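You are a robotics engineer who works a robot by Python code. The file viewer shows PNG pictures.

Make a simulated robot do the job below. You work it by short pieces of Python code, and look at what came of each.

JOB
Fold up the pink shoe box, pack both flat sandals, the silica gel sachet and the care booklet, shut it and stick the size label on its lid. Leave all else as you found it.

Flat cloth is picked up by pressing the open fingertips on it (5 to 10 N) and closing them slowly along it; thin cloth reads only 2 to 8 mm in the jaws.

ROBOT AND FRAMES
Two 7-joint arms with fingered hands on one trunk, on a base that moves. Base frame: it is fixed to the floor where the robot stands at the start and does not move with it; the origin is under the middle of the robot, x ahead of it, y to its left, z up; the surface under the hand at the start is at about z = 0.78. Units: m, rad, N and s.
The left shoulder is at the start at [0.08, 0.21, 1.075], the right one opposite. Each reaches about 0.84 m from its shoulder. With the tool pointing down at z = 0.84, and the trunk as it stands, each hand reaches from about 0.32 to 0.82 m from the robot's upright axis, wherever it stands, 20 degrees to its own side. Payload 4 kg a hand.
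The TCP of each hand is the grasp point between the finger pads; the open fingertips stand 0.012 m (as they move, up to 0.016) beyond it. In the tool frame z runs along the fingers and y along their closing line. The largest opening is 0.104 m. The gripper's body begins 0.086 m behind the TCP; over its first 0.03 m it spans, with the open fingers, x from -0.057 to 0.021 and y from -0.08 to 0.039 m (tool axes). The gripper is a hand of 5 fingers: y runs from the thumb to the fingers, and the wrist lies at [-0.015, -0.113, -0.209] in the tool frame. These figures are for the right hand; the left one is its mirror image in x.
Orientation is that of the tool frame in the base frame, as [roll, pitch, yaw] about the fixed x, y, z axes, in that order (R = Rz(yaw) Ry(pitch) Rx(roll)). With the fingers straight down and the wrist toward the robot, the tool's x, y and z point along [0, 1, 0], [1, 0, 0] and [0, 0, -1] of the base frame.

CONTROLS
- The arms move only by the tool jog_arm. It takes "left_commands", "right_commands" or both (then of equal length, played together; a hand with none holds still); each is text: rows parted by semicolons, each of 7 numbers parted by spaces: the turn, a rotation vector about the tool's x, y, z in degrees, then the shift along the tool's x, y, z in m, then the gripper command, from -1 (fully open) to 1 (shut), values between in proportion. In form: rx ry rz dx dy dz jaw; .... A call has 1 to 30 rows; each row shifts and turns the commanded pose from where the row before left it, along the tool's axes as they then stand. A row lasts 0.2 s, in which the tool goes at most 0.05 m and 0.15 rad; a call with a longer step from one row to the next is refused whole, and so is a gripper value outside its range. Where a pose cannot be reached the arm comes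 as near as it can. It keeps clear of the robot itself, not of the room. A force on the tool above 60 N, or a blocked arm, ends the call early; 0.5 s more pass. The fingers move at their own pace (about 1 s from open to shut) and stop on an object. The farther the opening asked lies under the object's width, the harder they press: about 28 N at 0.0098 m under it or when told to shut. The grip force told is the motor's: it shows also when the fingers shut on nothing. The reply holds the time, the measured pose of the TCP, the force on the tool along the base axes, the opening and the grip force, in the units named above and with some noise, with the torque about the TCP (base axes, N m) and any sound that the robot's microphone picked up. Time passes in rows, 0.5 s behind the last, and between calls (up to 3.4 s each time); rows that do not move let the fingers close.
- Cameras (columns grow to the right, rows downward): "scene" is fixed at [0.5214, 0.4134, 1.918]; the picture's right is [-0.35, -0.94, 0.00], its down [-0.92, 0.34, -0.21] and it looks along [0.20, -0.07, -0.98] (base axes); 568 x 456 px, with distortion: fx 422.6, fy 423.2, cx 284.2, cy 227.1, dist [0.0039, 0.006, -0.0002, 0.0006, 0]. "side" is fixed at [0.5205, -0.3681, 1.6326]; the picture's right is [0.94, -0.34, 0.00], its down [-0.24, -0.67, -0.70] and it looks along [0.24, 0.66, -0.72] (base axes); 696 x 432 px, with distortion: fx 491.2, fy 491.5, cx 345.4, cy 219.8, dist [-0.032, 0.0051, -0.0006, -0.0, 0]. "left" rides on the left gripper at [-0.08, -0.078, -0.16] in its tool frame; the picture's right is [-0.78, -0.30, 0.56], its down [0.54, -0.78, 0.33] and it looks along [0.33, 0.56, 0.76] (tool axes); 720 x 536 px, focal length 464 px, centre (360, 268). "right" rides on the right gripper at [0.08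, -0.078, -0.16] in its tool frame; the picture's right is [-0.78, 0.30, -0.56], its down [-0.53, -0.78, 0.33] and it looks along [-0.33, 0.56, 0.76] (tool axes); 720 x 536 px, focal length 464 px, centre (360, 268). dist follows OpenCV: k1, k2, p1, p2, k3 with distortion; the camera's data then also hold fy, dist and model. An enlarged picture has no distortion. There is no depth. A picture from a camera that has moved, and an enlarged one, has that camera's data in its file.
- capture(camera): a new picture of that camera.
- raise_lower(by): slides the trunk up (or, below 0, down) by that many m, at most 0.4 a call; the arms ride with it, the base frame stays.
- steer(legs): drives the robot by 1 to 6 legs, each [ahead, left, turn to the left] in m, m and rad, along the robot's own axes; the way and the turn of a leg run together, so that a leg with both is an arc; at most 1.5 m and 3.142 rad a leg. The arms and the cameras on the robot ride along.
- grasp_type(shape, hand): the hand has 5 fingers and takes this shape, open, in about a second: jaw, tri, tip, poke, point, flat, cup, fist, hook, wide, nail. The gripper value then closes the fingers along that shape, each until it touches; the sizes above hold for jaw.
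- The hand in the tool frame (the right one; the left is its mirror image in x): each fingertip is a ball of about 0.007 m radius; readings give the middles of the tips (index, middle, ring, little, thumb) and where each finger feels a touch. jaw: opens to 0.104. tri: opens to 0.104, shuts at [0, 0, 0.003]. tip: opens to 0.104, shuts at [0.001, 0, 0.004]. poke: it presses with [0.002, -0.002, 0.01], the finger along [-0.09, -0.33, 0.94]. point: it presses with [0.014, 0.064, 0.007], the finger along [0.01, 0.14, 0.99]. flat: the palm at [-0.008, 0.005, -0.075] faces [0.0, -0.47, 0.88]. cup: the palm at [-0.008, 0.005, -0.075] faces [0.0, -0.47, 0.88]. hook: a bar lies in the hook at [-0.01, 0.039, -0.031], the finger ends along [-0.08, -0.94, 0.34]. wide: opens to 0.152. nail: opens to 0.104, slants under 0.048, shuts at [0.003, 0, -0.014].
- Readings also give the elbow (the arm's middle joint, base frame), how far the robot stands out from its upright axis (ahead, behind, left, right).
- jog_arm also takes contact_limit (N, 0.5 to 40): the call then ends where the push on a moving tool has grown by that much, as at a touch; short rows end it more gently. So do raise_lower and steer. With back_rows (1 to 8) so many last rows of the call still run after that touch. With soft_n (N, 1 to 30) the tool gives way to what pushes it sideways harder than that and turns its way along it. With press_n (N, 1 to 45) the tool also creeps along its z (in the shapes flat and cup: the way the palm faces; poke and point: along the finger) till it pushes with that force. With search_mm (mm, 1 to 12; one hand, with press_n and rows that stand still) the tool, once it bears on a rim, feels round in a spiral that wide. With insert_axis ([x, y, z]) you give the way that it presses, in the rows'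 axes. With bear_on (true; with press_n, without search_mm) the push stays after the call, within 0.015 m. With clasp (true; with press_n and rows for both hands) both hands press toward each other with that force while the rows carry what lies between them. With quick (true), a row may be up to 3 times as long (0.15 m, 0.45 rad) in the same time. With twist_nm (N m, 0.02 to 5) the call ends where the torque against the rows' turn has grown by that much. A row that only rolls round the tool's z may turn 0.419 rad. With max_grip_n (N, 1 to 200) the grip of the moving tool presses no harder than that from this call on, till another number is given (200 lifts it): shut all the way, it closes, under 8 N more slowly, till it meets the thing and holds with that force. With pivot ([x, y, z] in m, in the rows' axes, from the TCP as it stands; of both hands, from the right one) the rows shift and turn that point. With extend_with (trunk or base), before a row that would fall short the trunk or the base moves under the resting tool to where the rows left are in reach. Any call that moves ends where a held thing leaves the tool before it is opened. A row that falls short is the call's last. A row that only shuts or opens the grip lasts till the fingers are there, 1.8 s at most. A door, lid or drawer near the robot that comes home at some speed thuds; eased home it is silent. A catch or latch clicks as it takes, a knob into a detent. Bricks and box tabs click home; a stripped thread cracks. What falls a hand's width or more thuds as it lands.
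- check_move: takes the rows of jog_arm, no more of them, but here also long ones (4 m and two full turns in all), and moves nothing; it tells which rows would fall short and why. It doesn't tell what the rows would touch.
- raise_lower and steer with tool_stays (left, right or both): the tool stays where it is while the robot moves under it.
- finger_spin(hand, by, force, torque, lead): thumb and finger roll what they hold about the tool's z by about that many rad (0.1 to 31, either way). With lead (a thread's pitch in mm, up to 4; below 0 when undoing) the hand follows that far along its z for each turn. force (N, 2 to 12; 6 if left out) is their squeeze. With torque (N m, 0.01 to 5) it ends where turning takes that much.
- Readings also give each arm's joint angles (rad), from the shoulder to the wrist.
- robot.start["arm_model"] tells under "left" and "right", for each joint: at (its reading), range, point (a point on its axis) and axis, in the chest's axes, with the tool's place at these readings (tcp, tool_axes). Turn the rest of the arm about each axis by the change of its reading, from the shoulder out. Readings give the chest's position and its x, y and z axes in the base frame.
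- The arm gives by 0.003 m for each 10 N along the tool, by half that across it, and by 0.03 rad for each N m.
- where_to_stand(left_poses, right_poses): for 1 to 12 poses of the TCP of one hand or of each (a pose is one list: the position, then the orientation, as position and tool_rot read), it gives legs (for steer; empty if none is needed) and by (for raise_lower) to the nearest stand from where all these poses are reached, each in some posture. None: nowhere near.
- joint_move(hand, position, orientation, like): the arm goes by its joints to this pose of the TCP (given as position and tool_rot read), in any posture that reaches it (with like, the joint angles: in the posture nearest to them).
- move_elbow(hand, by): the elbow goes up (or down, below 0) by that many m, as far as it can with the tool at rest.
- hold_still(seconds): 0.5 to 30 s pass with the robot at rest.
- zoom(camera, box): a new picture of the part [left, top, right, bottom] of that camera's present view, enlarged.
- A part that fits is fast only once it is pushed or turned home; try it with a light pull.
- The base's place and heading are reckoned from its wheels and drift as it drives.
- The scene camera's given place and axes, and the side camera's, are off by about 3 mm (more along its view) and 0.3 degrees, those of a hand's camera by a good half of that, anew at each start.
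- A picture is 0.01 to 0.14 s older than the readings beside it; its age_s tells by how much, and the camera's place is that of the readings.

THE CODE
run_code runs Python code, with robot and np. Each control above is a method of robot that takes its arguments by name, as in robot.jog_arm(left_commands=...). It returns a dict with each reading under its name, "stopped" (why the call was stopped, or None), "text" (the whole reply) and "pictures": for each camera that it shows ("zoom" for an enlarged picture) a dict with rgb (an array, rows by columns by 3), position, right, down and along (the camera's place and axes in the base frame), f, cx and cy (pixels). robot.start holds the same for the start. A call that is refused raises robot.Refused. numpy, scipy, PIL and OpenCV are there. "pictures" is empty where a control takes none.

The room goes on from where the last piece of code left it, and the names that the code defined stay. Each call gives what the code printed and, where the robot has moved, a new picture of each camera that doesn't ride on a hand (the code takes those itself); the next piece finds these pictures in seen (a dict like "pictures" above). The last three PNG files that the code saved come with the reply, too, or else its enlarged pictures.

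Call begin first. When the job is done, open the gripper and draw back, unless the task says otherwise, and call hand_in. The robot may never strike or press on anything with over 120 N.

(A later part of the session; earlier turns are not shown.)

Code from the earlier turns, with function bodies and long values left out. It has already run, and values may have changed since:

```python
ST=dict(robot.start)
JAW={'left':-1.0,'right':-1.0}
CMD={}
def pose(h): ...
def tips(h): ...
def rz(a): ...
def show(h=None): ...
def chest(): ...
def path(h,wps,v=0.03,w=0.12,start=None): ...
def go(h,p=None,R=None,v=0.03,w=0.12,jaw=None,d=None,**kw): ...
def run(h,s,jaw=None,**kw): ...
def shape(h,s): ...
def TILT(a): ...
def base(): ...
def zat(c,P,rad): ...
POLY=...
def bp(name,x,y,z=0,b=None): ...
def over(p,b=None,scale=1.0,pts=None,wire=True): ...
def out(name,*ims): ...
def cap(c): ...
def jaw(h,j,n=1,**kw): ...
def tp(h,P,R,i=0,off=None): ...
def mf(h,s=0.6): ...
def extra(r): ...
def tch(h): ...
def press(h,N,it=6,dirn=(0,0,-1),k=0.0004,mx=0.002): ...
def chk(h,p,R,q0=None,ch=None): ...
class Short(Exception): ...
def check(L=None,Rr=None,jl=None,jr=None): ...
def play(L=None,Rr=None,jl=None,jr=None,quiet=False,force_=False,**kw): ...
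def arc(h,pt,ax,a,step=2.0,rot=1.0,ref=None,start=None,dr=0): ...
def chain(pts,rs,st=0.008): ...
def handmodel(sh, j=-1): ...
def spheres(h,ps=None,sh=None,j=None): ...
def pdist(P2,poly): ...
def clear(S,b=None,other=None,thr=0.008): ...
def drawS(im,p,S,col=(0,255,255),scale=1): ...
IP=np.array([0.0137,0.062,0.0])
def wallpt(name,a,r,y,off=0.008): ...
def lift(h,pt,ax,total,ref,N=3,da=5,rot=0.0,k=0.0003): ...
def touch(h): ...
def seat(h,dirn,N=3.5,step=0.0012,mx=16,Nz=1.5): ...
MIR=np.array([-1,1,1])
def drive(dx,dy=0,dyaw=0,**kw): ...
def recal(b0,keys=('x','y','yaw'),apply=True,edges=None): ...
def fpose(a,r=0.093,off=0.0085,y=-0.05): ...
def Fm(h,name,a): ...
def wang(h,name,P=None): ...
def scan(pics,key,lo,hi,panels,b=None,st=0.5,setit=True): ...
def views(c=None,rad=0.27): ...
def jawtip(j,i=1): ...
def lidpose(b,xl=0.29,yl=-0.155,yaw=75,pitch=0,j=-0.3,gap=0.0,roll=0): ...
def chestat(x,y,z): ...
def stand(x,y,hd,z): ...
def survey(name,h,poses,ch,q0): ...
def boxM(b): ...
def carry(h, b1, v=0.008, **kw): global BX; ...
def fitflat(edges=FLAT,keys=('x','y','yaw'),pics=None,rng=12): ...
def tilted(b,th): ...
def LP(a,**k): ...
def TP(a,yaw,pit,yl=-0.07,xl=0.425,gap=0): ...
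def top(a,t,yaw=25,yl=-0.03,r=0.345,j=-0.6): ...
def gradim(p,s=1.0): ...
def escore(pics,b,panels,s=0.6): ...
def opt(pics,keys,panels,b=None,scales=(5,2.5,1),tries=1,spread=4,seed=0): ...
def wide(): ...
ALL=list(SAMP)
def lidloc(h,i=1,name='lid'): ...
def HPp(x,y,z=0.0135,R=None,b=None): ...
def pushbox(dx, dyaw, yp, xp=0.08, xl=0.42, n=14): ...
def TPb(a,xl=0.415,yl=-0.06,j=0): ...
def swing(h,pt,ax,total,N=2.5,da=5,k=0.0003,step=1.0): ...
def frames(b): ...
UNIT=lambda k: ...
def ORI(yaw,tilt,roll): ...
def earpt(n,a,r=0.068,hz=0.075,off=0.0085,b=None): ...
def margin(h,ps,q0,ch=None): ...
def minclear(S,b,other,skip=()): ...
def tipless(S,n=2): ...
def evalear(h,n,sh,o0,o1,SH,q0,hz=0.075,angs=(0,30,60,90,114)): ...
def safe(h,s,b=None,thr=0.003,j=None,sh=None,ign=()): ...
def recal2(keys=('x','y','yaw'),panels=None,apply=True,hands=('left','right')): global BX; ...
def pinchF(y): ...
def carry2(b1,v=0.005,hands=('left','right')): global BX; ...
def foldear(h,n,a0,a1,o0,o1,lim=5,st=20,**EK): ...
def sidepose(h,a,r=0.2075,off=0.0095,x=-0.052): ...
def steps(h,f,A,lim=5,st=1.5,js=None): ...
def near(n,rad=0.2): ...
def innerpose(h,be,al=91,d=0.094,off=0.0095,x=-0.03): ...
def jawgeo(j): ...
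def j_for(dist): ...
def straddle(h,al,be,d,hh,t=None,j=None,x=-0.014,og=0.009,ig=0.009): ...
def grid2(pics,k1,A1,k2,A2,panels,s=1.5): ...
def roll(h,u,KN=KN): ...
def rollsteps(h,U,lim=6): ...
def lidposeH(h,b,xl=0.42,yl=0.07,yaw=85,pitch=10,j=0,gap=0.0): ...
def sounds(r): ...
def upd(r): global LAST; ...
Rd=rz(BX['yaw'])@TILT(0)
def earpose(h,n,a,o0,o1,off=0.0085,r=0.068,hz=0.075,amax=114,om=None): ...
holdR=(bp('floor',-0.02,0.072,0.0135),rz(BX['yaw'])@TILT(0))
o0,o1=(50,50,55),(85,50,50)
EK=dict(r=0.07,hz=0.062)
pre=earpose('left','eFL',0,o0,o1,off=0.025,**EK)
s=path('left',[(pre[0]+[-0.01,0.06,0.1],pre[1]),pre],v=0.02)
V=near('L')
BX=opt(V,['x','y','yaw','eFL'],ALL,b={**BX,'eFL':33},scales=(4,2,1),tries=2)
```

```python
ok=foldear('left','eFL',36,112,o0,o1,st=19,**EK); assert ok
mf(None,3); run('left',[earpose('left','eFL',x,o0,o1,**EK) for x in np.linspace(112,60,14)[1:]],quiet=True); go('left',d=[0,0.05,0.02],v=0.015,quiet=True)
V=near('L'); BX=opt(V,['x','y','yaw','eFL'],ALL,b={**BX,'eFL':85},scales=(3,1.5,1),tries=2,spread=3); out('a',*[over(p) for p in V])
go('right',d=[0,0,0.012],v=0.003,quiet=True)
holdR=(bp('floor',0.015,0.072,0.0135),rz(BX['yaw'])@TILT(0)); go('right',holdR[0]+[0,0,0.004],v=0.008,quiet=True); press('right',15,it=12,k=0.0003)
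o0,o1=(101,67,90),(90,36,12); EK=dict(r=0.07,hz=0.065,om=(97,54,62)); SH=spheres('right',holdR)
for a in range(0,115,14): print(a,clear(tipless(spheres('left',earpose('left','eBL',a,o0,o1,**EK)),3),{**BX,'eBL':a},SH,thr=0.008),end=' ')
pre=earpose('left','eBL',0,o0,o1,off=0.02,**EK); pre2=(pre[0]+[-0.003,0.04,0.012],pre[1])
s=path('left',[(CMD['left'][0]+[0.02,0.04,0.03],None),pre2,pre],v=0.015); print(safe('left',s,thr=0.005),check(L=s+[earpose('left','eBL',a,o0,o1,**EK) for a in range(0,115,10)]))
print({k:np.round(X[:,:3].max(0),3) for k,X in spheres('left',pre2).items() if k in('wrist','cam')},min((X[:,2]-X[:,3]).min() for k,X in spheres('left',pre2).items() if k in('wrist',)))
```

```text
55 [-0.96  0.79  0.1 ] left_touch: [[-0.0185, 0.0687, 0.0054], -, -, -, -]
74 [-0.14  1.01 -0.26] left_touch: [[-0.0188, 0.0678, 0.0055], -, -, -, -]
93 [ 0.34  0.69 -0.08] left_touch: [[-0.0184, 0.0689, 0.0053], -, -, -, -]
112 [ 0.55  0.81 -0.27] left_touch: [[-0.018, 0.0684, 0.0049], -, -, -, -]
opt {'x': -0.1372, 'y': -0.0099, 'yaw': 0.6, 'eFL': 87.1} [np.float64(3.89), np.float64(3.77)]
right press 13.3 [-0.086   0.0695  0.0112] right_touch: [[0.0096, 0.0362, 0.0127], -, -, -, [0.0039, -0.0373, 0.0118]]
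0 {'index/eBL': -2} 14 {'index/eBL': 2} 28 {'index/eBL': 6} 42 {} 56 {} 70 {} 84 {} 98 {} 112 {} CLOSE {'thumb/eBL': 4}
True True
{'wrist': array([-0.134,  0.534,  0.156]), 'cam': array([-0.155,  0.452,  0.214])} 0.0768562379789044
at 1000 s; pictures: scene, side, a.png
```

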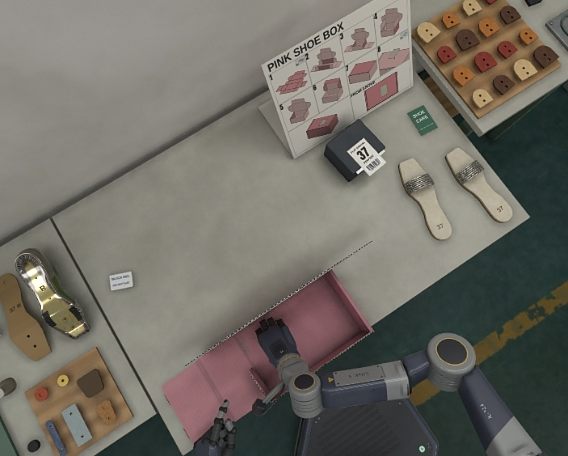

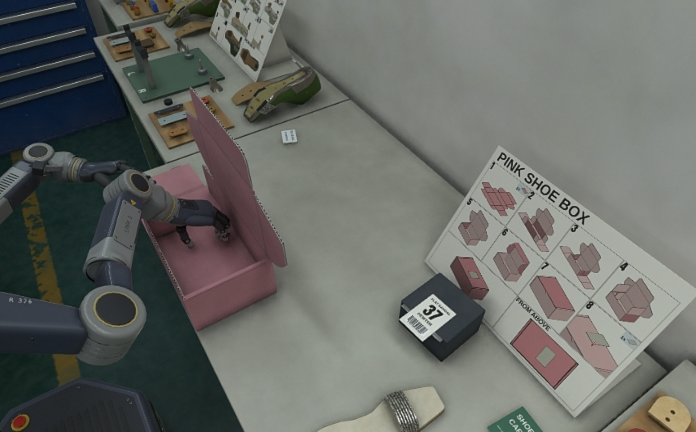

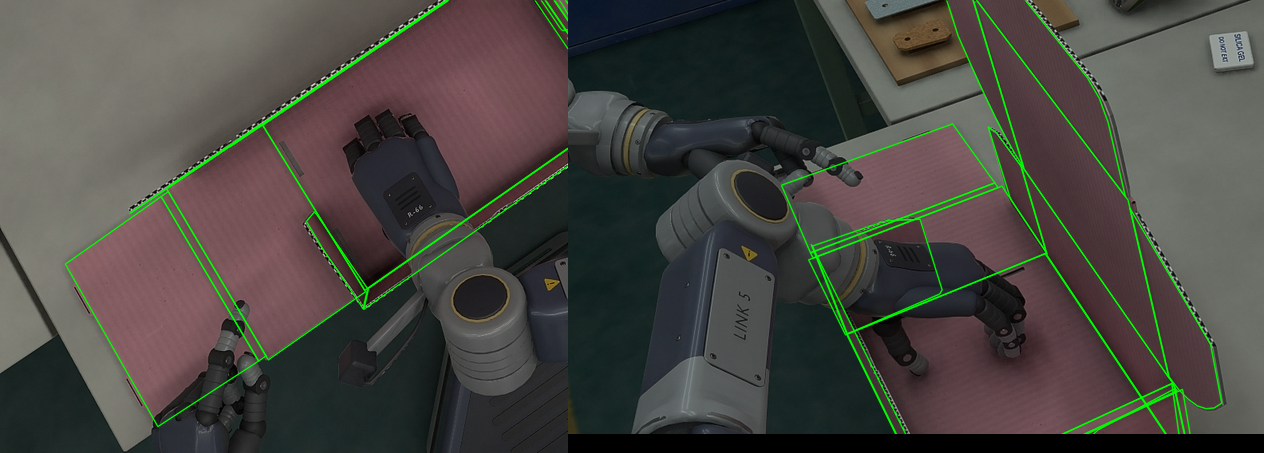

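```python
import inspect
print(o0,o1,EK, pose('left')[0], ST)
r=run('left',s); print(r['stopped'])
r=run('left',path('left',[earpose('left','eBL',0,o0,o1,**EK)],v=.004),contact_limit=5); print(r['stopped'],mf('left'))
ok=foldear('left','eBL',0,42,o0,o1,**EK); print(ok)
V=near('L'); b={**BX,'eBL':42}
out('a',*[over(p,b) for p in V])
```

```text
96,  85],
        ...,
        [ 41,  54,  49],
        [ 42,  53,  49],
        [ 42,  54,  50]]], shape=(456, 568, 3), dtype=uint8)}, 'right': {'position': array([0.4423, 0.0459, 1.2003]), 'right': array([ 0.2967, -0.7747,  0.5585]), 'down': array([-0.777 , -0.5358, -0.3304]), 'along': array([ 0.5552, -0.3359, -0.7609]), 'f': 464.4, 'cx': 360.0, 'cy': 268.0, 'age_s': 0.04, 'rgb': array([[[165, 130, 140],
        [166, 131, 142],
        [166, 130, 140],
        ...,
        [137, 146, 140],
        [137, 146, 140],
        [137, 147, 140]],

       [[165, 129, 140],
        [170, 134, 144],
        [170, 133, 144],
        ...,
        [137, 145, 139],
        [137, 146, 140],
        [137, 147, 141]],

       [[164, 127, 138],
        [170, 133, 144],
        [172, 135, 146],
        ...,
        [137, 144, 139],
        [137, 145, 140],
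        [137, 146, 140]],

       ...,

       [[ 30,  43,  43],
        [ 28,  41,  41],
        [ 28,  42,  42],
        ...,
        [ 77,  77,  77],
        [ 93,  94,  95],
        [ 99, 102, 103]],

       [[ 28,  42,  42],
        [ 29,  42,  42],
        [ 28,  41,  42],
        ...,
        [ 68,  68,  69],
        [ 62,  64,  64],
        [ 55,  58,  59]],

       [[ 29,  42,  43],
        [ 29,  42,  42],
        [ 29,  42,  42],
        ...,
        [ 36,  36,  37],
        [ 25,  26,  27],
        [ 15,  17,  18]]], shape=(536, 720, 3), dtype=uint8)}, 'left': {'position': array([0.232 , 0.5508, 1.1436]), 'right': array([-0.296 , -0.7766, -0.556 ]), 'down': array([-0.7768,  0.5345, -0.3331]), 'along': array([ 0.5558,  0.3334, -0.7615]), 'f': 464.4, 'cx': 360.0, 'cy': 268.0, 'age_s': 0.047, 'rgb': array([[[142, 143, 132],
        [143, 143, 131],
        [142, 142, 131],
        ...,
        [165, 124, 125],
        [168, 126, 127],
        [168, 126, 128]],

       [[144, 144, 132],
        [143, 143, 131],
        [143, 143, 132],
        ...,
        [166, 124, 126],
        [168, 126, 128],
        [167, 125, 128]],

       [[144, 145, 133],
        [144, 144, 133],
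        [143, 143, 131],
        ...,
        [165, 123, 125],
        [166, 124, 125],
        [166, 124, 126]],

       ...,

       [[ 79,  79,  76],
        [ 78,  80,  76],
        [ 77,  80,  76],
        ...,
        [ 42,  58,  53],
        [ 43,  59,  53],
        [ 43,  58,  53]],

       [[ 78,  79,  75],
        [ 77,  79,  75],
        [ 77,  80,  75],
        ...,
        [ 42,  59,  54],
        [ 42,  58,  53],
        [ 42,  57,  53]],

       [[ 80,  81,  78],
        [ 77,  80,  76],
        [ 76,  79,  74],
        ...,
        [ 40,  56,  52],
        [ 41,  58,  53],
        [ 41,  56,  52]]], shape=(536, 720, 3), dtype=uint8)}, 'side': {'position': array([ 0.5205, -0.3681,  1.6326]), 'right': array([ 0.9416, -0.3369,  0.    ]), 'down': array([-0.2412, -0.6742, -0.6981]), 'along': array([ 0.2352,  0.6573, -0.716 ]), 'f': 491.2, 'cx': 345.4, 'cy': 219.8, 'fy': 491.5, 'dist': array([-0.032 ,  0.0051, -0.0006, -0.    ,  0.    ]), 'model': 'radial', 'age_s': 0.03, 'rgb': array([[[ 15,  29,  52],
        [ 16,  31,  52],
        [ 16,  31,  53],
        ...,
        [139, 143, 136],
        [138, 142, 135],
        [140, 145, 137]],

       [[ 16,  30,  53],
        [ 15,  30,  52],
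        [ 17,  32,  54],
        ...,
        [139, 143, 137],
        [139, 143, 137],
        [140, 144, 138]],

       [[ 15,  30,  51],
        [ 16,  31,  53],
        [ 16,  30,  52],
        ...,
        [138, 143, 136],
        [139, 143, 137],
        [138, 143, 137]],

       ...,

       [[ 22,  39,  36],
        [ 21,  39,  36],
        [ 22,  39,  37],
        ...,
        [120,  96,  65],
        [122,  99,  67],
        [128, 104,  72]],

       [[ 23,  40,  37],
        [ 20,  38,  35],
        [ 22,  39,  36],
        ...,
        [120,  95,  65],
        [123,  98,  66],
        [126, 101,  69]],

       [[ 24,  40,  38],
        [ 23,  40,  37],
        [ 27,  43,  41],
        ...,
        [120,  95,  64],
        [124,  98,  66],
        [130, 104,  71]]], shape=(432, 696, 3), dtype=uint8)}}, 'arm_model': {'left': {'at': [1.65736, 1.30236, -0.58538, 1.25559, 1.30516, -1.82858, -0.60929], 'range': [[-1.8675, 1.8675], [-1.15192, 2.16421], [-2.56563, 2.56563], [0.03491, 2.56563], [-2.86234, 2.86234], [-2.00713, 2.00713], [-3.00197, 3.00197]], 'point': [[0.0778, 0.2075, 0.0707], [0.0779, 0.2077, 0.0007], [0.0705, 0.2942, -0.023], [0.0425, 0.4907, -0.0944], [0.0933, 0.527, -0.0187], [0.1908, 0.6394, 0.1208], [0.2331, 0.6396, 0.065]], 'axis': [[-0.0019, -0.0022, 1.0], [0.9963, 0.0864, 0.0021], [0.0828, -0.9612, 0.2633], [0.8441, -0.0728, -0.5313], [-0.478, -0.551, -0.684], [0.456, -0.8213, 0.3429], [-0.6041, -0.0026, 0.7969]], 'slides': [False, False, False, False, False, False, False], 'tcp': [0.3048, 0.6251, -0.0881], 'tool_axes': [[0.0001, 1.0, 0.0033], [1.0, -0.0001, 0.0028], [0.0028, 0.0033, -1.0]]}, 'right': {'at': [-0.77056, 1.31511, 0.41294, 1.55387, -0.80303, -2.01324, -0.12758], 'range': [[-1.8675, 1.8675], [-1.15192, 2.16421], [-2.56563, 2.56563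], [0.03491, 2.56563], [-2.86234, 2.86234], [-2.00713, 2.00713], [-3.00197, 3.00197]], 'point': [[0.0778, -0.2125, 0.0698], [0.0779, -0.2123, -0.0002], [0.1405, -0.1516, -0.0227], [0.2774, -0.0074, -0.093], [0.3075, -0.0322, -0.003], [0.4005, -0.0561, 0.177], [0.4427, -0.0559, 0.1212]], 'axis': [[0.0019, 0.0022, -1.0], [0.6966, -0.7175, -0.0002], [0.6947, 0.6745, -0.2501], [0.5659, -0.727, -0.3888], [0.4558, -0.1171, 0.8823], [-0.1013, -0.9917, -0.0793], [0.604, 0.002, -0.797]], 'slides': [False, False, False, False, False, False, False], 'tcp': [0.5145, -0.0405, -0.0318], 'tool_axes': [[-0.0001, 1.0, 0.0025], [1.0, 0.0001, 0.0028], [0.0028, 0.0025, -1.0]]}}, "right joints allow a turn about the tool's z of": [1.396, -2.094], "left joints allow a turn about the tool's z of": [2.443, -3.142], 'left_mean force': [-0.13, -0.01, -0.15], 'right_mean force': [0.73, 0.73, 13.26], 'stopped in row 14 (left hand)': "the force on the tool changed by as much as was asked; the commanded pose now lies on the row's line, as far along as the tool got", 'right_touch': [[0.0096, 0.0362, 0.0127], None, None, None, [0.0039, -0.0373, 0.0118]], 'stopped in row 15 (right hand)': "the force on the tool changed by as much as was asked; the commanded pose now lies on the row's line, as far along as the tool got", 'left_touch': [[-0.0186, 0.068, 0.0056], None, None, None, None], 'stopped in row 13 (left hand)': "the force on the tool changed by as much as was asked; the commanded pose now lies on the row's line, as far along as the tool got", 'stopped in row 12 (right hand)': "the force on the tool changed by as much as was asked; the commanded pose now lies on the row's line, as far along as the tool got", 'stopped in row 9 (left hand)': "the force on the tool changed by as much as was asked; the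 commanded pose now lies on the row's line, as far along as the tool got", 'stopped in row 7 (right hand)': "the force on the tool changed by as much as was asked; the commanded pose now lies on the row's line, as far along as the tool got", 'right hand out of reach, approached as far as the arm can': 'row 10 (row 10: joint 4 at its end (1 is at the shoulder); short by 0.015 m and 0.087 rad)', 'stopped in row 6 (right hand)': "the force on the tool changed by as much as was asked; the commanded pose now lies on the row's line, as far along as the tool got", 'heard': 'click, click'}
left p [-0.0916  0.2163  0.0596] err [-0.3 -4.4  5.7] 0.2deg F [0.7 0.2 0.1] gap 0.0002 gf 0.1 q [ 0.77  0.72 -0.74  0.82  1.75 -1.28 -0.33]
None
left p [-0.104   0.2177  0.0574] err [-1.2 -2.8  3.8] 0.1deg F [ 0.1 -0.6  0.4] gap 0.0002 gf 0.2 q [ 0.83  0.69 -0.78  0.87  1.75 -1.27 -0.32]
None [ 0.1   0.25 -0.11]
14 [0.69 0.31 0.49] left_touch: [[-0.0148, 0.0566, 0.0022], -, -, -, -]
28 [0.93 0.72 0.5 ] left_touch: [[-0.0175, 0.0574, 0.0028], -, -, -, -]
42 [1.32 0.25 0.54] left_touch: [[-0.0175, 0.0605, 0.0039], -, -, -, -]
True
at 1012 s; pictures: scene, side, a.png
```

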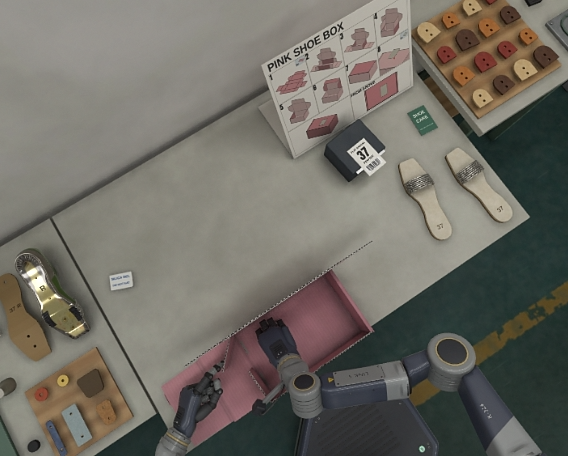

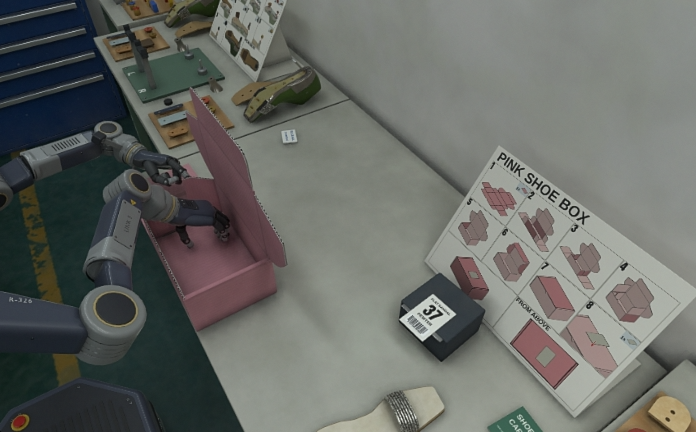

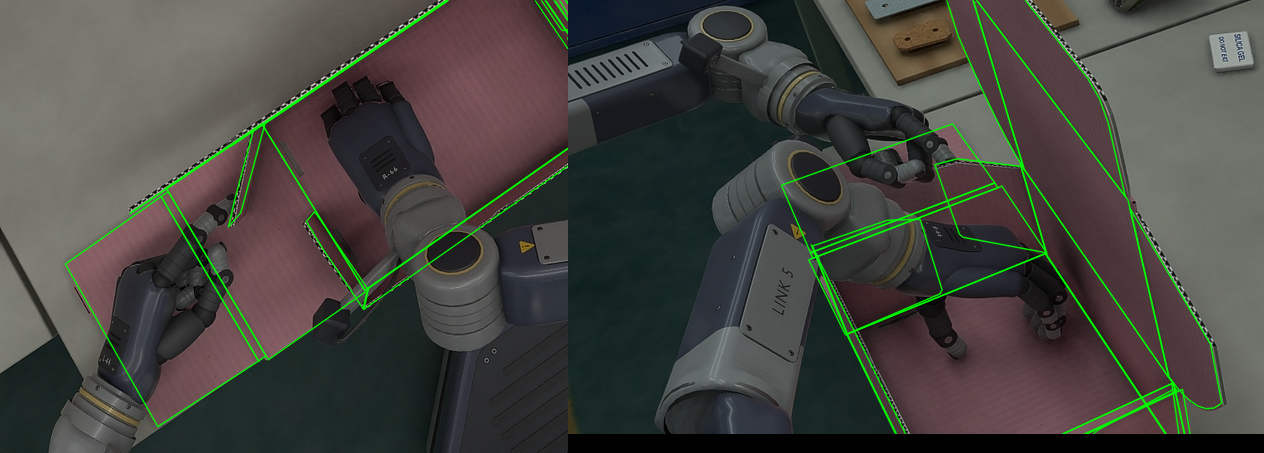

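```python
ok=foldear('left','eBL',42,114,o0,o1,**EK); print(ok)
V=near('L'); b={**BX,'eBL':114}
out('a',*[over(p,b) for p in V])
if ok:
    robot.hold_still(seconds=2)
    foldear('left','eBL',114,65,o0,o1,st=50,**EK)
    V=near('L'); b=opt(V,['eBL'],['eBL'],b={**BX,'eBL':87}); out('b',*[over(p,b) for p in V])
```

```text
60 [ 1.07  0.87 -0.03] left_touch: [[-0.0186, 0.0669, 0.0057], -, -, -, -]
78 [0.51 0.6  0.3 ] left_touch: [[-0.0177, 0.0679, 0.0036], -, -, -, -]
96 [-0.4   0.78 -0.52] left_touch: [[-0.0188, 0.0692, 0.0047], -, -, -, -]
114 [-0.17  0.76 -0.46] left_touch: [[-0.0098, 0.0689, 0.0043], -, -, -, -]
True
65 [-0.1   0.41  0.15] None
opt {'eBL': 87.0} [np.float64(5.05)]
at 1028 s; pictures: scene, side, a.png, b.png
```

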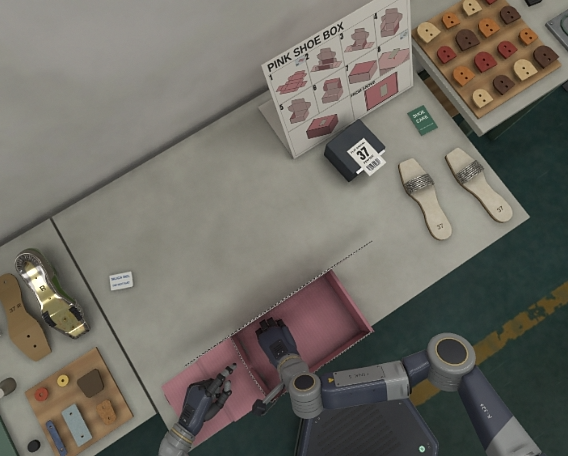

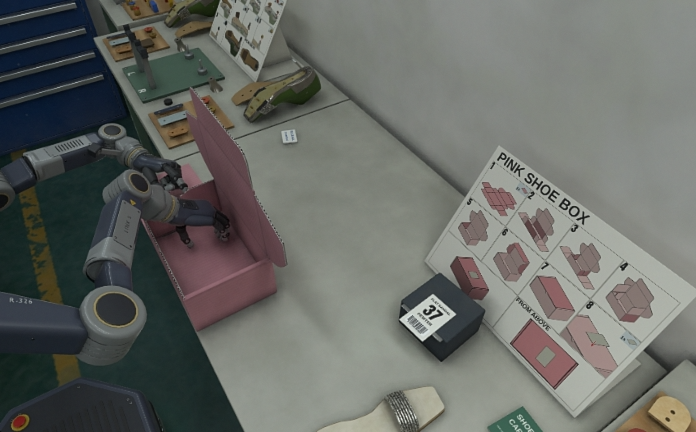

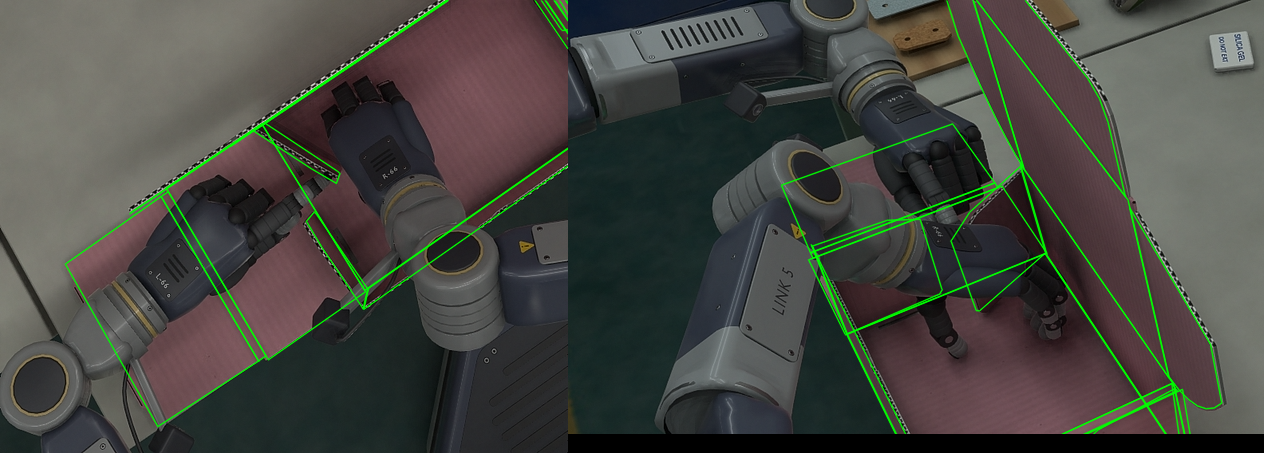

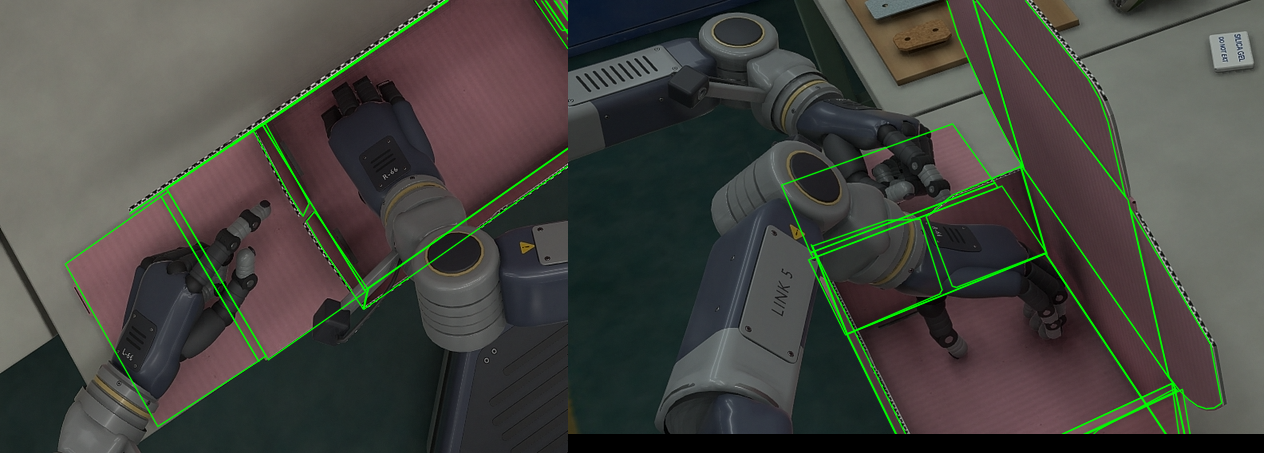

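```python
BX['eBL']=87
p,R=CMD['left']
s=path('left',[(p+np.array([-0.005,0.03,0.01]),R),(p+np.array([-0.03,0.06,0.07]),R)],v=.01)
assert safe('left',s)
r=run('left',s)
for k in ['sL','tL','iL','fL','lid','tuck','eBL','eFL','floor','F','B']: print(k,np.round(POLY[k],4).tolist())
V=wide()+[cap('left'),cap('right')]
b=opt(V[:2],['x','y','yaw','F','B','lid','fL','fR','tuck'],ALL,scales=(2,1,0.6))
out('a',*[over(p,b) for p in V[:2]]); out('b',*[over(p,b) for p in V[2:]])
```

```text
left p [-0.178   0.2632  0.1005] err [-0.9 -3.3  4.5] 0.1deg F [-1.5 -0.2 -0.1] gap 0.0959 gf 0.1 q [ 1.06  0.61 -0.74  1.14  1.75 -1.56 -0.88]
sL [[-0.091, 0.147], [-0.091, 0.254], [0.091, 0.254], [0.091, 0.147]]
tL [[-0.087, 0.254], [-0.087, 0.262], [0.087, 0.262], [0.087, 0.254]]
iL [[-0.087, 0.262], [-0.0835, 0.368], [0.0845, 0.368], [0.087, 0.262]]
fL [[0.201, 0.135], [0.203, 0.152], [0.21, 0.169], [0.22, 0.185], [0.235, 0.202], [0.253, 0.218], [0.275, 0.234], [0.332, 0.234], [0.367, 0.135]]
lid [[0.199, -0.135], [0.374, -0.135], [0.374, 0.135], [0.199, 0.135]]
tuck [[0.374, -0.131], [0.434, -0.131], [0.448, -0.125], [0.454, -0.111], [0.454, 0.111], [0.448, 0.125], [0.434, 0.131], [0.374, 0.131]]
eBL [[0.093, 0.143], [0.093, 0.225], [0.096, 0.228], [0.18, 0.228], [0.192, 0.203], [0.196, 0.143]]
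eFL [[-0.0925, 0.143], [-0.0925, 0.225], [-0.096, 0.228], [-0.179, 0.228], [-0.191, 0.203], [-0.195, 0.143]]
floor [[-0.0895, -0.147], [-0.0895, 0.147], [0.0895, 0.147], [0.0895, -0.147]]
F [[-0.0895, -0.143], [-0.197, -0.143], [-0.197, 0.143], [-0.0895, 0.143]]
B [[0.0895, -0.143], [0.199, -0.143], [0.199, 0.143], [0.0895, 0.143]]
opt {'x': -0.1378, 'y': -0.0107, 'yaw': 0.4, 'F': 93.5, 'B': 92.2, 'lid': -0.6, 'fL': 0.1, 'fR': -0.4, 'tuck': 0.5} [np.float64(6.73)]
at 1031 s; pictures: scene, side, a.png, b.png
```

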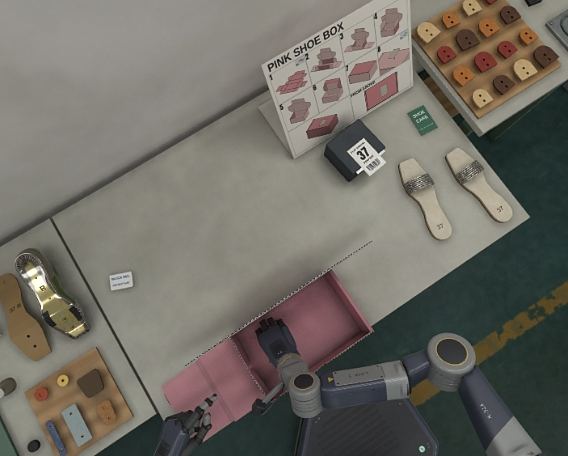

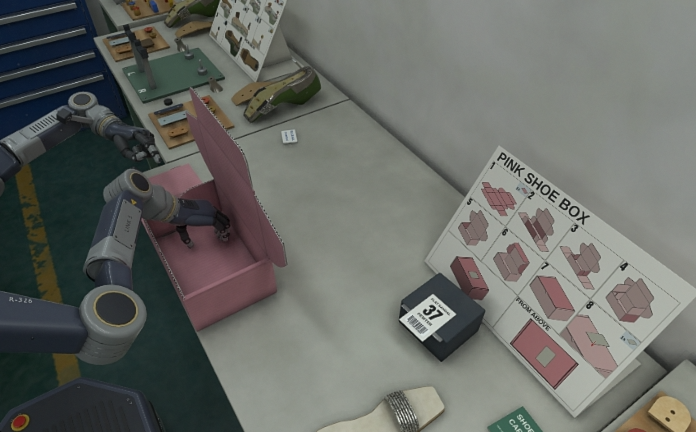

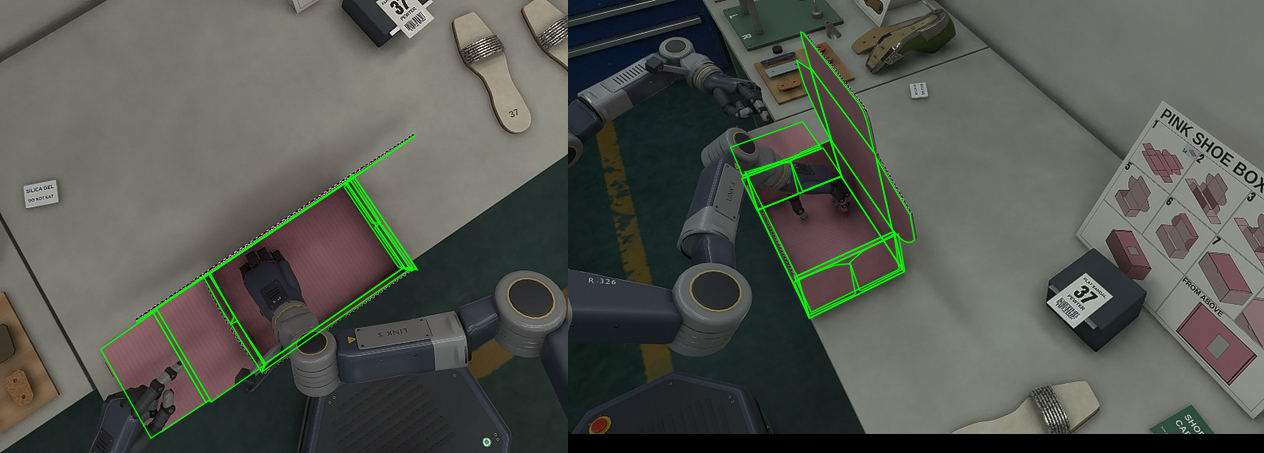

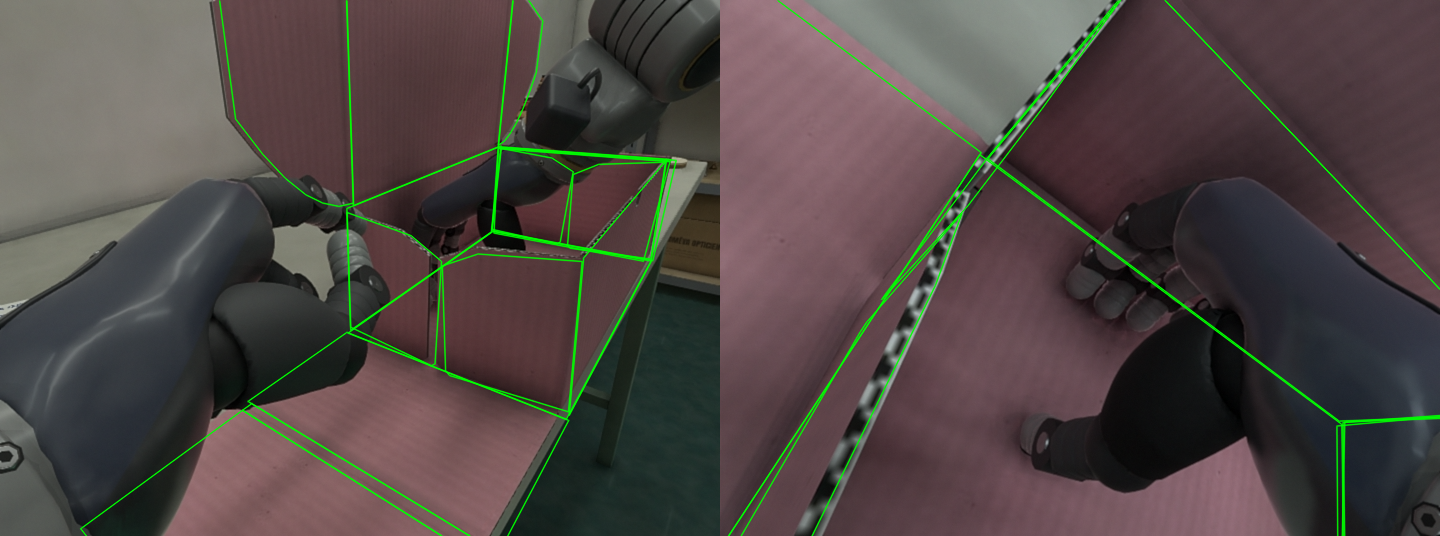

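```python
BX.update(x=-0.1375,y=-0.0103,yaw=0.5,F=91.5,B=92,lid=-0.3)
print(JAW, CMD['right'][0], base(), chest()[0])
p,R=CMD['right']
P1=pinchF(0.02); print(P1[0])
s=path('right',[(p+np.array([-0.003,0,0.02]),R),(np.array([p[0]-0.01,p[1]-0.02,0.15]),R),(P1[0]+np.array([0,0,0.06]),P1[1]),P1],v=.015)
print(safe('right',s[1:],j=0), check(Rr=s))
```

```text
{'left': -1.0, 'right': 0.0} [-0.1229  0.0622  0.0143] (np.float64(-0.6664953440058025), np.float64(0.021375266761936514), np.float64(-0.013031526554875439)) [-0.6662  0.0214  0.395 ]
[-0.2253  0.0089  0.0915]
True True
at 1031 s; pictures: scene, side
```

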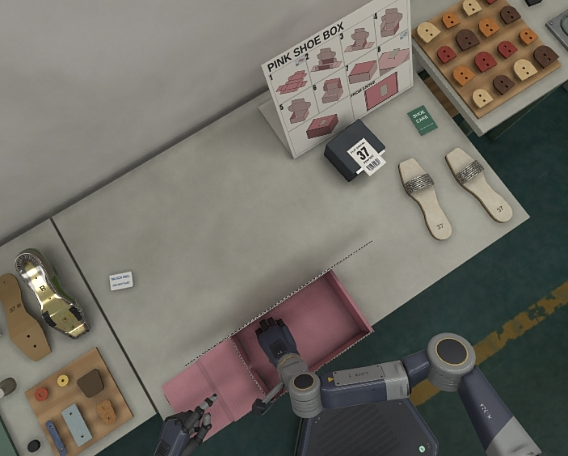

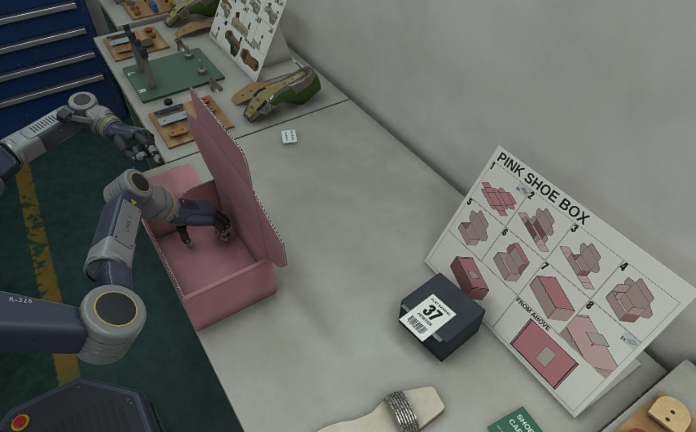

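```python
pl,Rl=CMD['left']
sl=path('left',[(pl+np.array([-0.07,0.06,0.03]),Rl)],v=.02); assert safe('left',sl); run('left',sl)
r=run('right',s,contact_limit=None) if False else run('right',s)
jaw('right',0.8,3); jaw('right',1,4,max_grip_n=12); print(mf('right'),tch('right')); show('right')
b1={**BX,'x':-0.166,'y':-0.012,'yaw':5.5}
r=carry2(b1,v=.004,hands=('right',)); print(mf('right'))
V=wide(); b=opt(V,['x','y','yaw'],ALL,scales=(3,1.5,0.8)); out('a',*[over(p,b) for p in V])
```

```text
left p [-0.2505  0.3213  0.1314] err [-3.4 -5.3  5.4] 0.1deg F [-0.1 -0.3  0.5] gap 0.0959 gf 0.1 q [ 1.31  0.58 -0.73  1.28  1.76 -1.78 -0.81]
right p [-0.2241  0.0117  0.0863] err [ 1.2  2.8 -5.2] 1.2deg F [-0.1  0.2 -0.3] gap 0.0526 gf 0.1 q [ 0.32  0.97 -1.45  1.82  0.41 -1.68  1.27]
[-0.22  0.49 -0.28] right_touch: [[0.0063, 0.0011, 0.0043], [-0.011, -0.0004, 0.0039], [-0.0281, -0.0004, -0.0001], [-0.0435, -0.0025, -0.0119], [-0.0003, -0.0015, 0.0015]]
right p [-0.2242  0.0119  0.0862] err [ 1.1  3.  -5.3] 1.1deg F [-0.1  0.3  0.4] gap 0.0002 gf 11.7 q [ 0.32  0.97 -1.45  1.82  0.42 -1.68  1.27]
[-0.08 -0.19  0.22]
opt {'x': -0.1668, 'y': -0.0227, 'yaw': -0.4} [np.float64(6.81)]
at 1044 s; pictures: scene, side, a.png
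```

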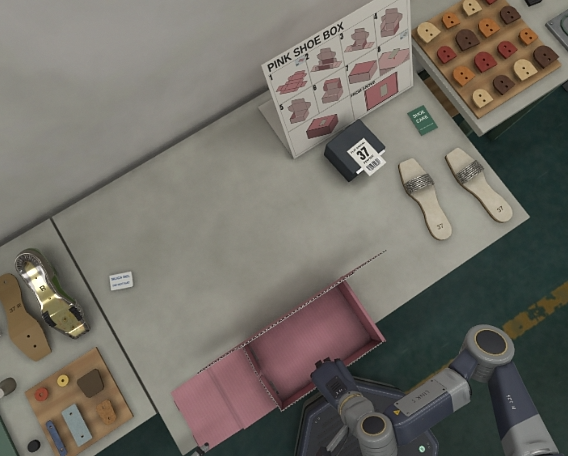

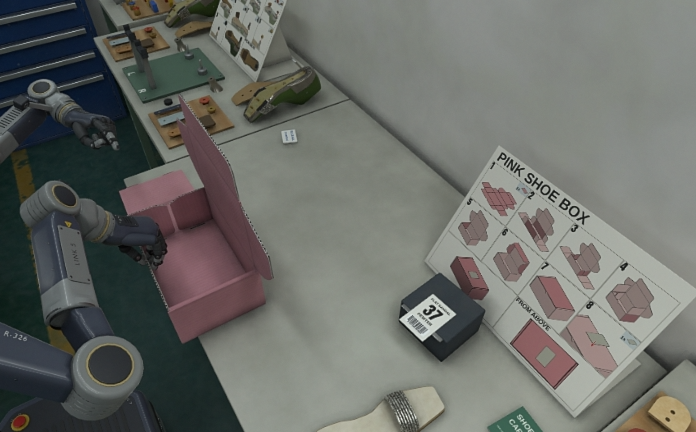

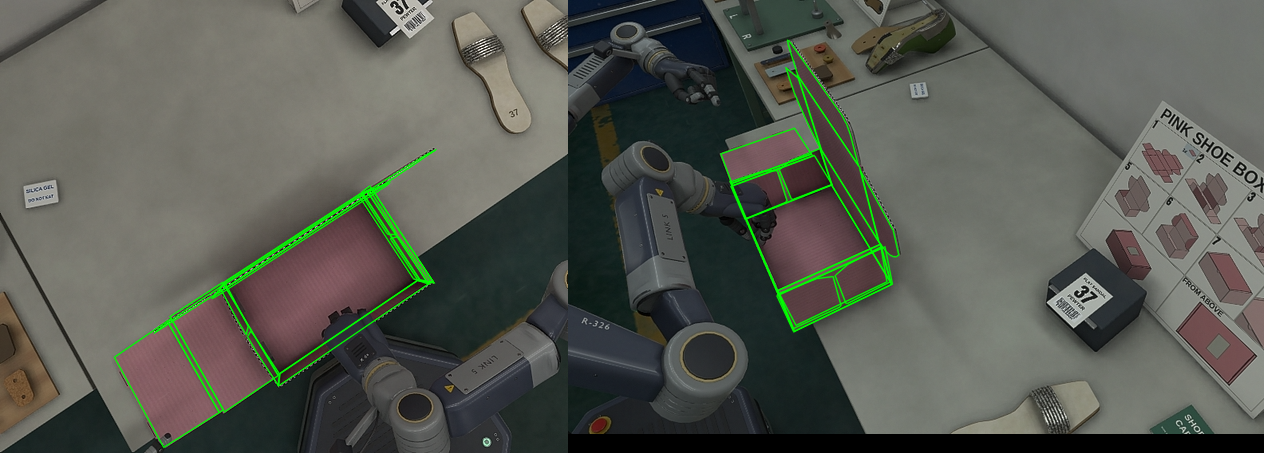

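```python
BX.update(x=b['x'],y=b['y'],yaw=b['yaw'])
b1={**BX,'x':-0.166,'y':-0.014,'yaw':5.5}
r=carry2(b1,v=.004,hands=('right',)); print(mf('right'))
jaw('right',0,3)
V=wide(); b=opt(V,['x','y','yaw'],ALL,scales=(3,1.5,0.8)); b=opt(V,['x','y','yaw','F','B','lid','eFL','eBL'],ALL,b=b,scales=(1.5,0.8)); out('a',*[over(p,b) for p in V])
```

```text
[ 0.18 -0.03  1.08]
opt {'x': -0.1678, 'y': -0.022, 'yaw': 0.4} [np.float64(6.79)]
opt {'x': -0.1676, 'y': -0.022, 'yaw': 0.5, 'F': 92.9, 'B': 93.0, 'lid': -1.8, 'eFL': 86.5, 'eBL': 86.1} [np.float64(6.87)]
at 1048 s; pictures: scene, side, a.png
```

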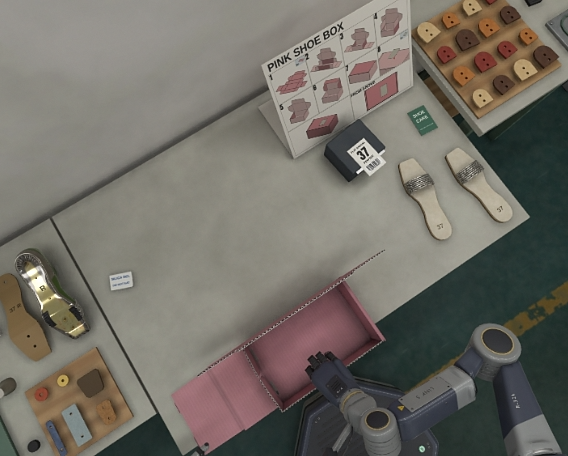

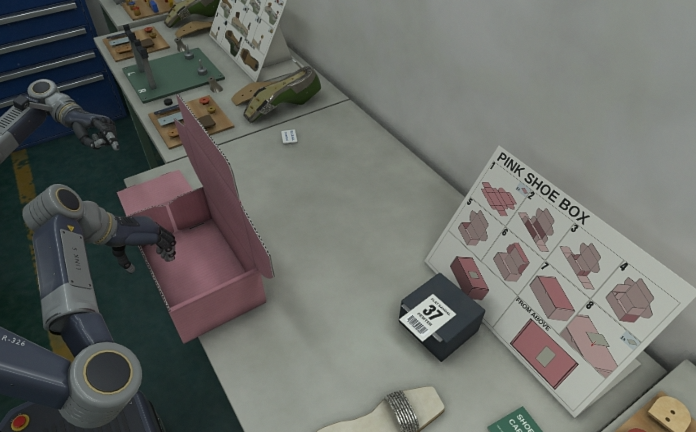

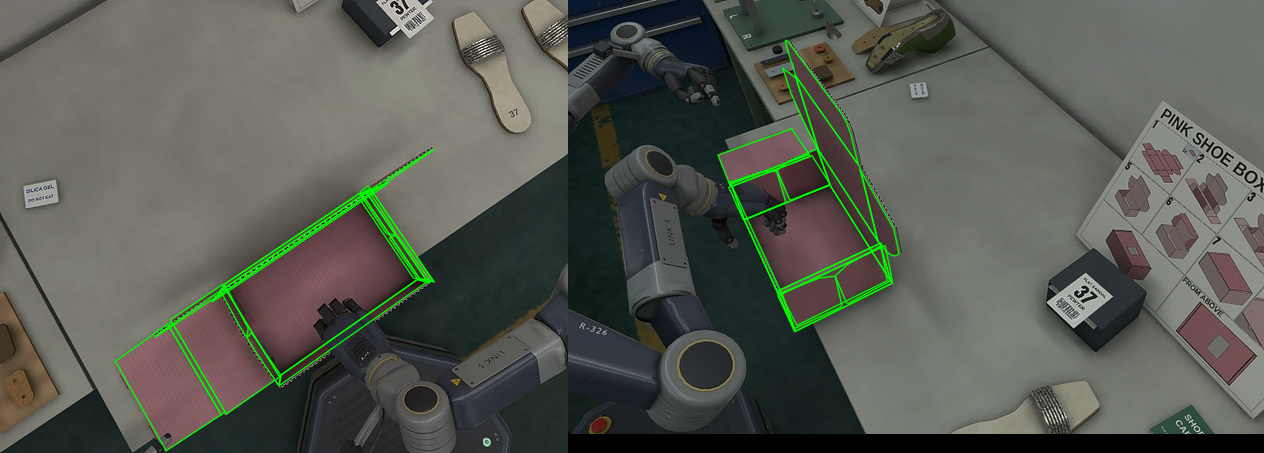

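```python
BX.update(x=b['x'],y=b['y'],yaw=b['yaw'],F=91.5,B=92,lid=-0.5)
P=pinchF(-0.07)
s=path('right',[P],v=.015); assert safe('right',s,j=0); run('right',s)
print(tips('right'))
go('right',d=[0.024,0,0],v=.008); go('right',d=[0.022,0,0],v=.003); print(mf('right'),tch('right'))
go('right',d=[-0.015,0,0],v=.008)
V=wide(); b=opt(V,['x','y','yaw'],ALL,b={**BX,'x':-0.153,'yaw':4},scales=(4,3,1.5,0.8)); out('a',*[over(p,b) for p in V])
```

```text
right p [-0.2533 -0.0895  0.0893] err [ 1.3  3.2 -2.2] 1.1deg F [-0.1 -0.2 -0.9] gap 0.0505 gf 0.1 q [ 0.8   0.94 -1.64  2.1   0.43 -1.6   1.13]
[[-0.2215 -0.0836  0.0838]
 [-0.2204 -0.0999  0.0836]
 [-0.22   -0.1162  0.0878]
 [-0.2173 -0.1326  0.0998]
 [-0.2873 -0.0892  0.0883]]
right p [-0.2286 -0.0901  0.0883] err [ 2.   2.7 -3.2] 1.1deg F [-0.9  0.4 -0.5] gap 0.0506 gf 0.0 q [ 0.76  0.96 -1.58  2.01  0.46 -1.57  1.09]
right p [-0.2079 -0.0904  0.0883] err [ 0.8  2.4 -3.2] 1.1deg F [-0.6  0.1  0.1] gap 0.0519 gf 0.0 q [ 0.73  0.99 -1.55  1.94  0.49 -1.53  1.07]
[-0.69  0.26 -0.02] right_touch: [-, -, -, -, [-0.0004, -0.0256, 0.003]]
right p [-0.2233 -0.0911  0.0881] err [ 0.4  1.6 -3.4] 1.0deg F [-0.3  0.1 -0.5] gap 0.0524 gf 0.0 q [ 0.75  0.97 -1.58  2.    0.47 -1.56  1.09]
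opt {'x': -0.1499, 'y': -0.0191, 'yaw': 3.4} [np.float64(6.76)]
at 1055 s; pictures: scene, side, a.png
```

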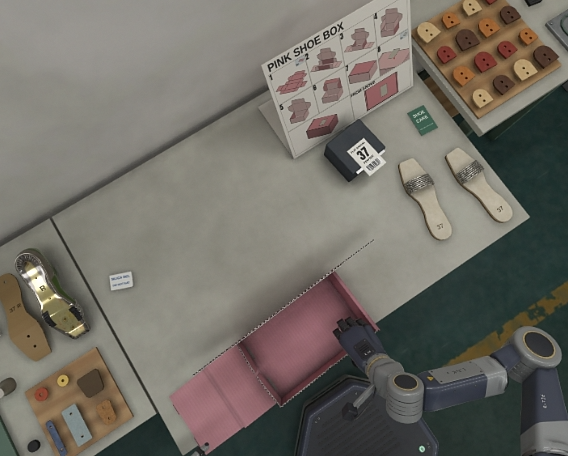

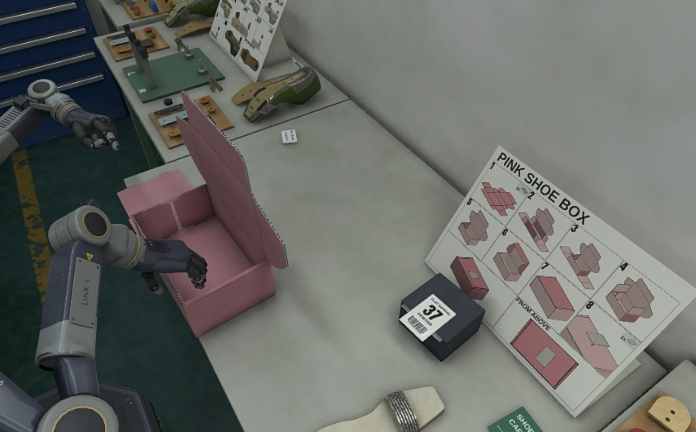

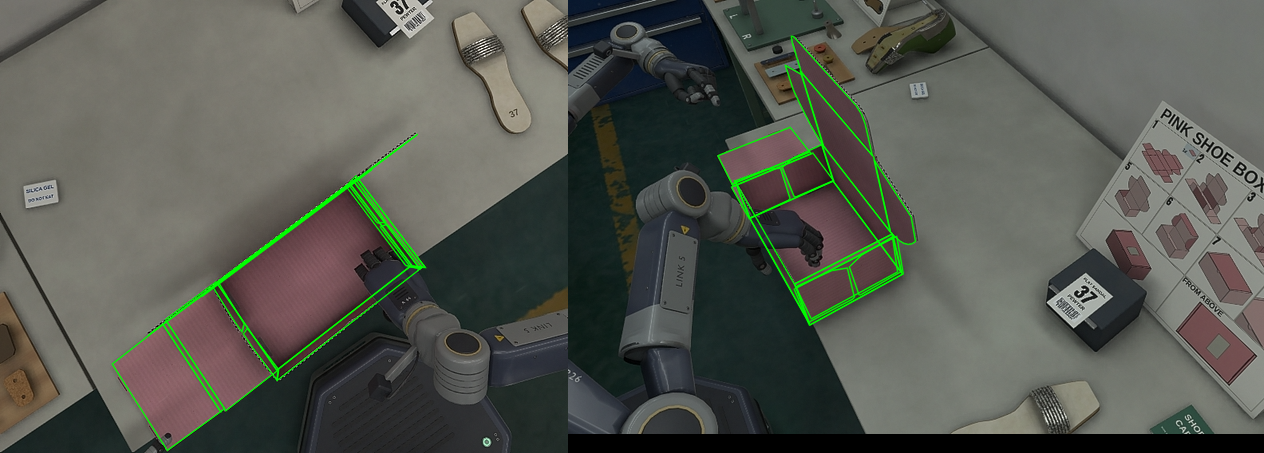

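```python
BX.update(x=b['x'],y=b['y'],yaw=b['yaw'])
P=pinchF(0.095)
s=path('right',[P],v=.015); assert safe('right',s,j=0); run('right',s)
go('right',d=[-0.022,0,0],v=.008); go('right',d=[-0.02,0,0],v=.003); print(mf('right'),tch('right'))
go('right',d=[0.018,0,0],v=.008); go('right',d=[0,0,0.06],v=.015)
V=wide(); b=opt(V,['x','y','yaw'],ALL,b={**BX,'x':-0.162,'yaw':6},scales=(4,3,1.5,0.8)); out('a',*[over(p,b) for p in V])
print(bp('iL',-0.052,0.3545,0,b))
```

```text
right p [-0.2411  0.073   0.0835] err [ 1.9  2.3 -8. ] 1.3deg F [0.  0.2 0.6] gap 0.0525 gf 0.1 q [ 0.1   1.   -1.43  1.72  0.42 -1.7   1.36]
right p [-0.2639  0.0731  0.086 ] err [ 1.1  2.4 -5.5] 1.1deg F [-0.4 -0.3  0.3] gap 0.0525 gf 0.1 q [ 0.09  0.97 -1.44  1.78  0.4  -1.75  1.4 ]
right p [-0.2837  0.0737  0.0847] err [ 1.3  3.1 -6.8] 1.3deg F [0.2 1.  0. ] gap 0.0526 gf 0.1 q [ 0.08  0.95 -1.46  1.83  0.38 -1.79  1.43]
[ 0.57 -0.69  0.12] None
right p [-0.2646  0.0718  0.0847] err [ 2.4  1.2 -6.8] 1.3deg F [ 0.5  1.1 -0.5] gap 0.0528 gf 0.1 q [ 0.09  0.98 -1.45  1.79  0.4  -1.75  1.4 ]
right p [-0.2658  0.0754  0.1457] err [ 1.2  4.8 -5.8] 1.1deg F [-0.   0.7 -0.4] gap 0.0528 gf 0.0 q [ 0.02  1.09 -1.3   1.83  0.52 -1.89  1.38]
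opt {'x': -0.1631, 'y': -0.0172, 'yaw': 5.5} [np.float64(7.03)]
[-0.249   0.3306  0.0005]
at 1063 s; pictures: scene, side, a.png
```

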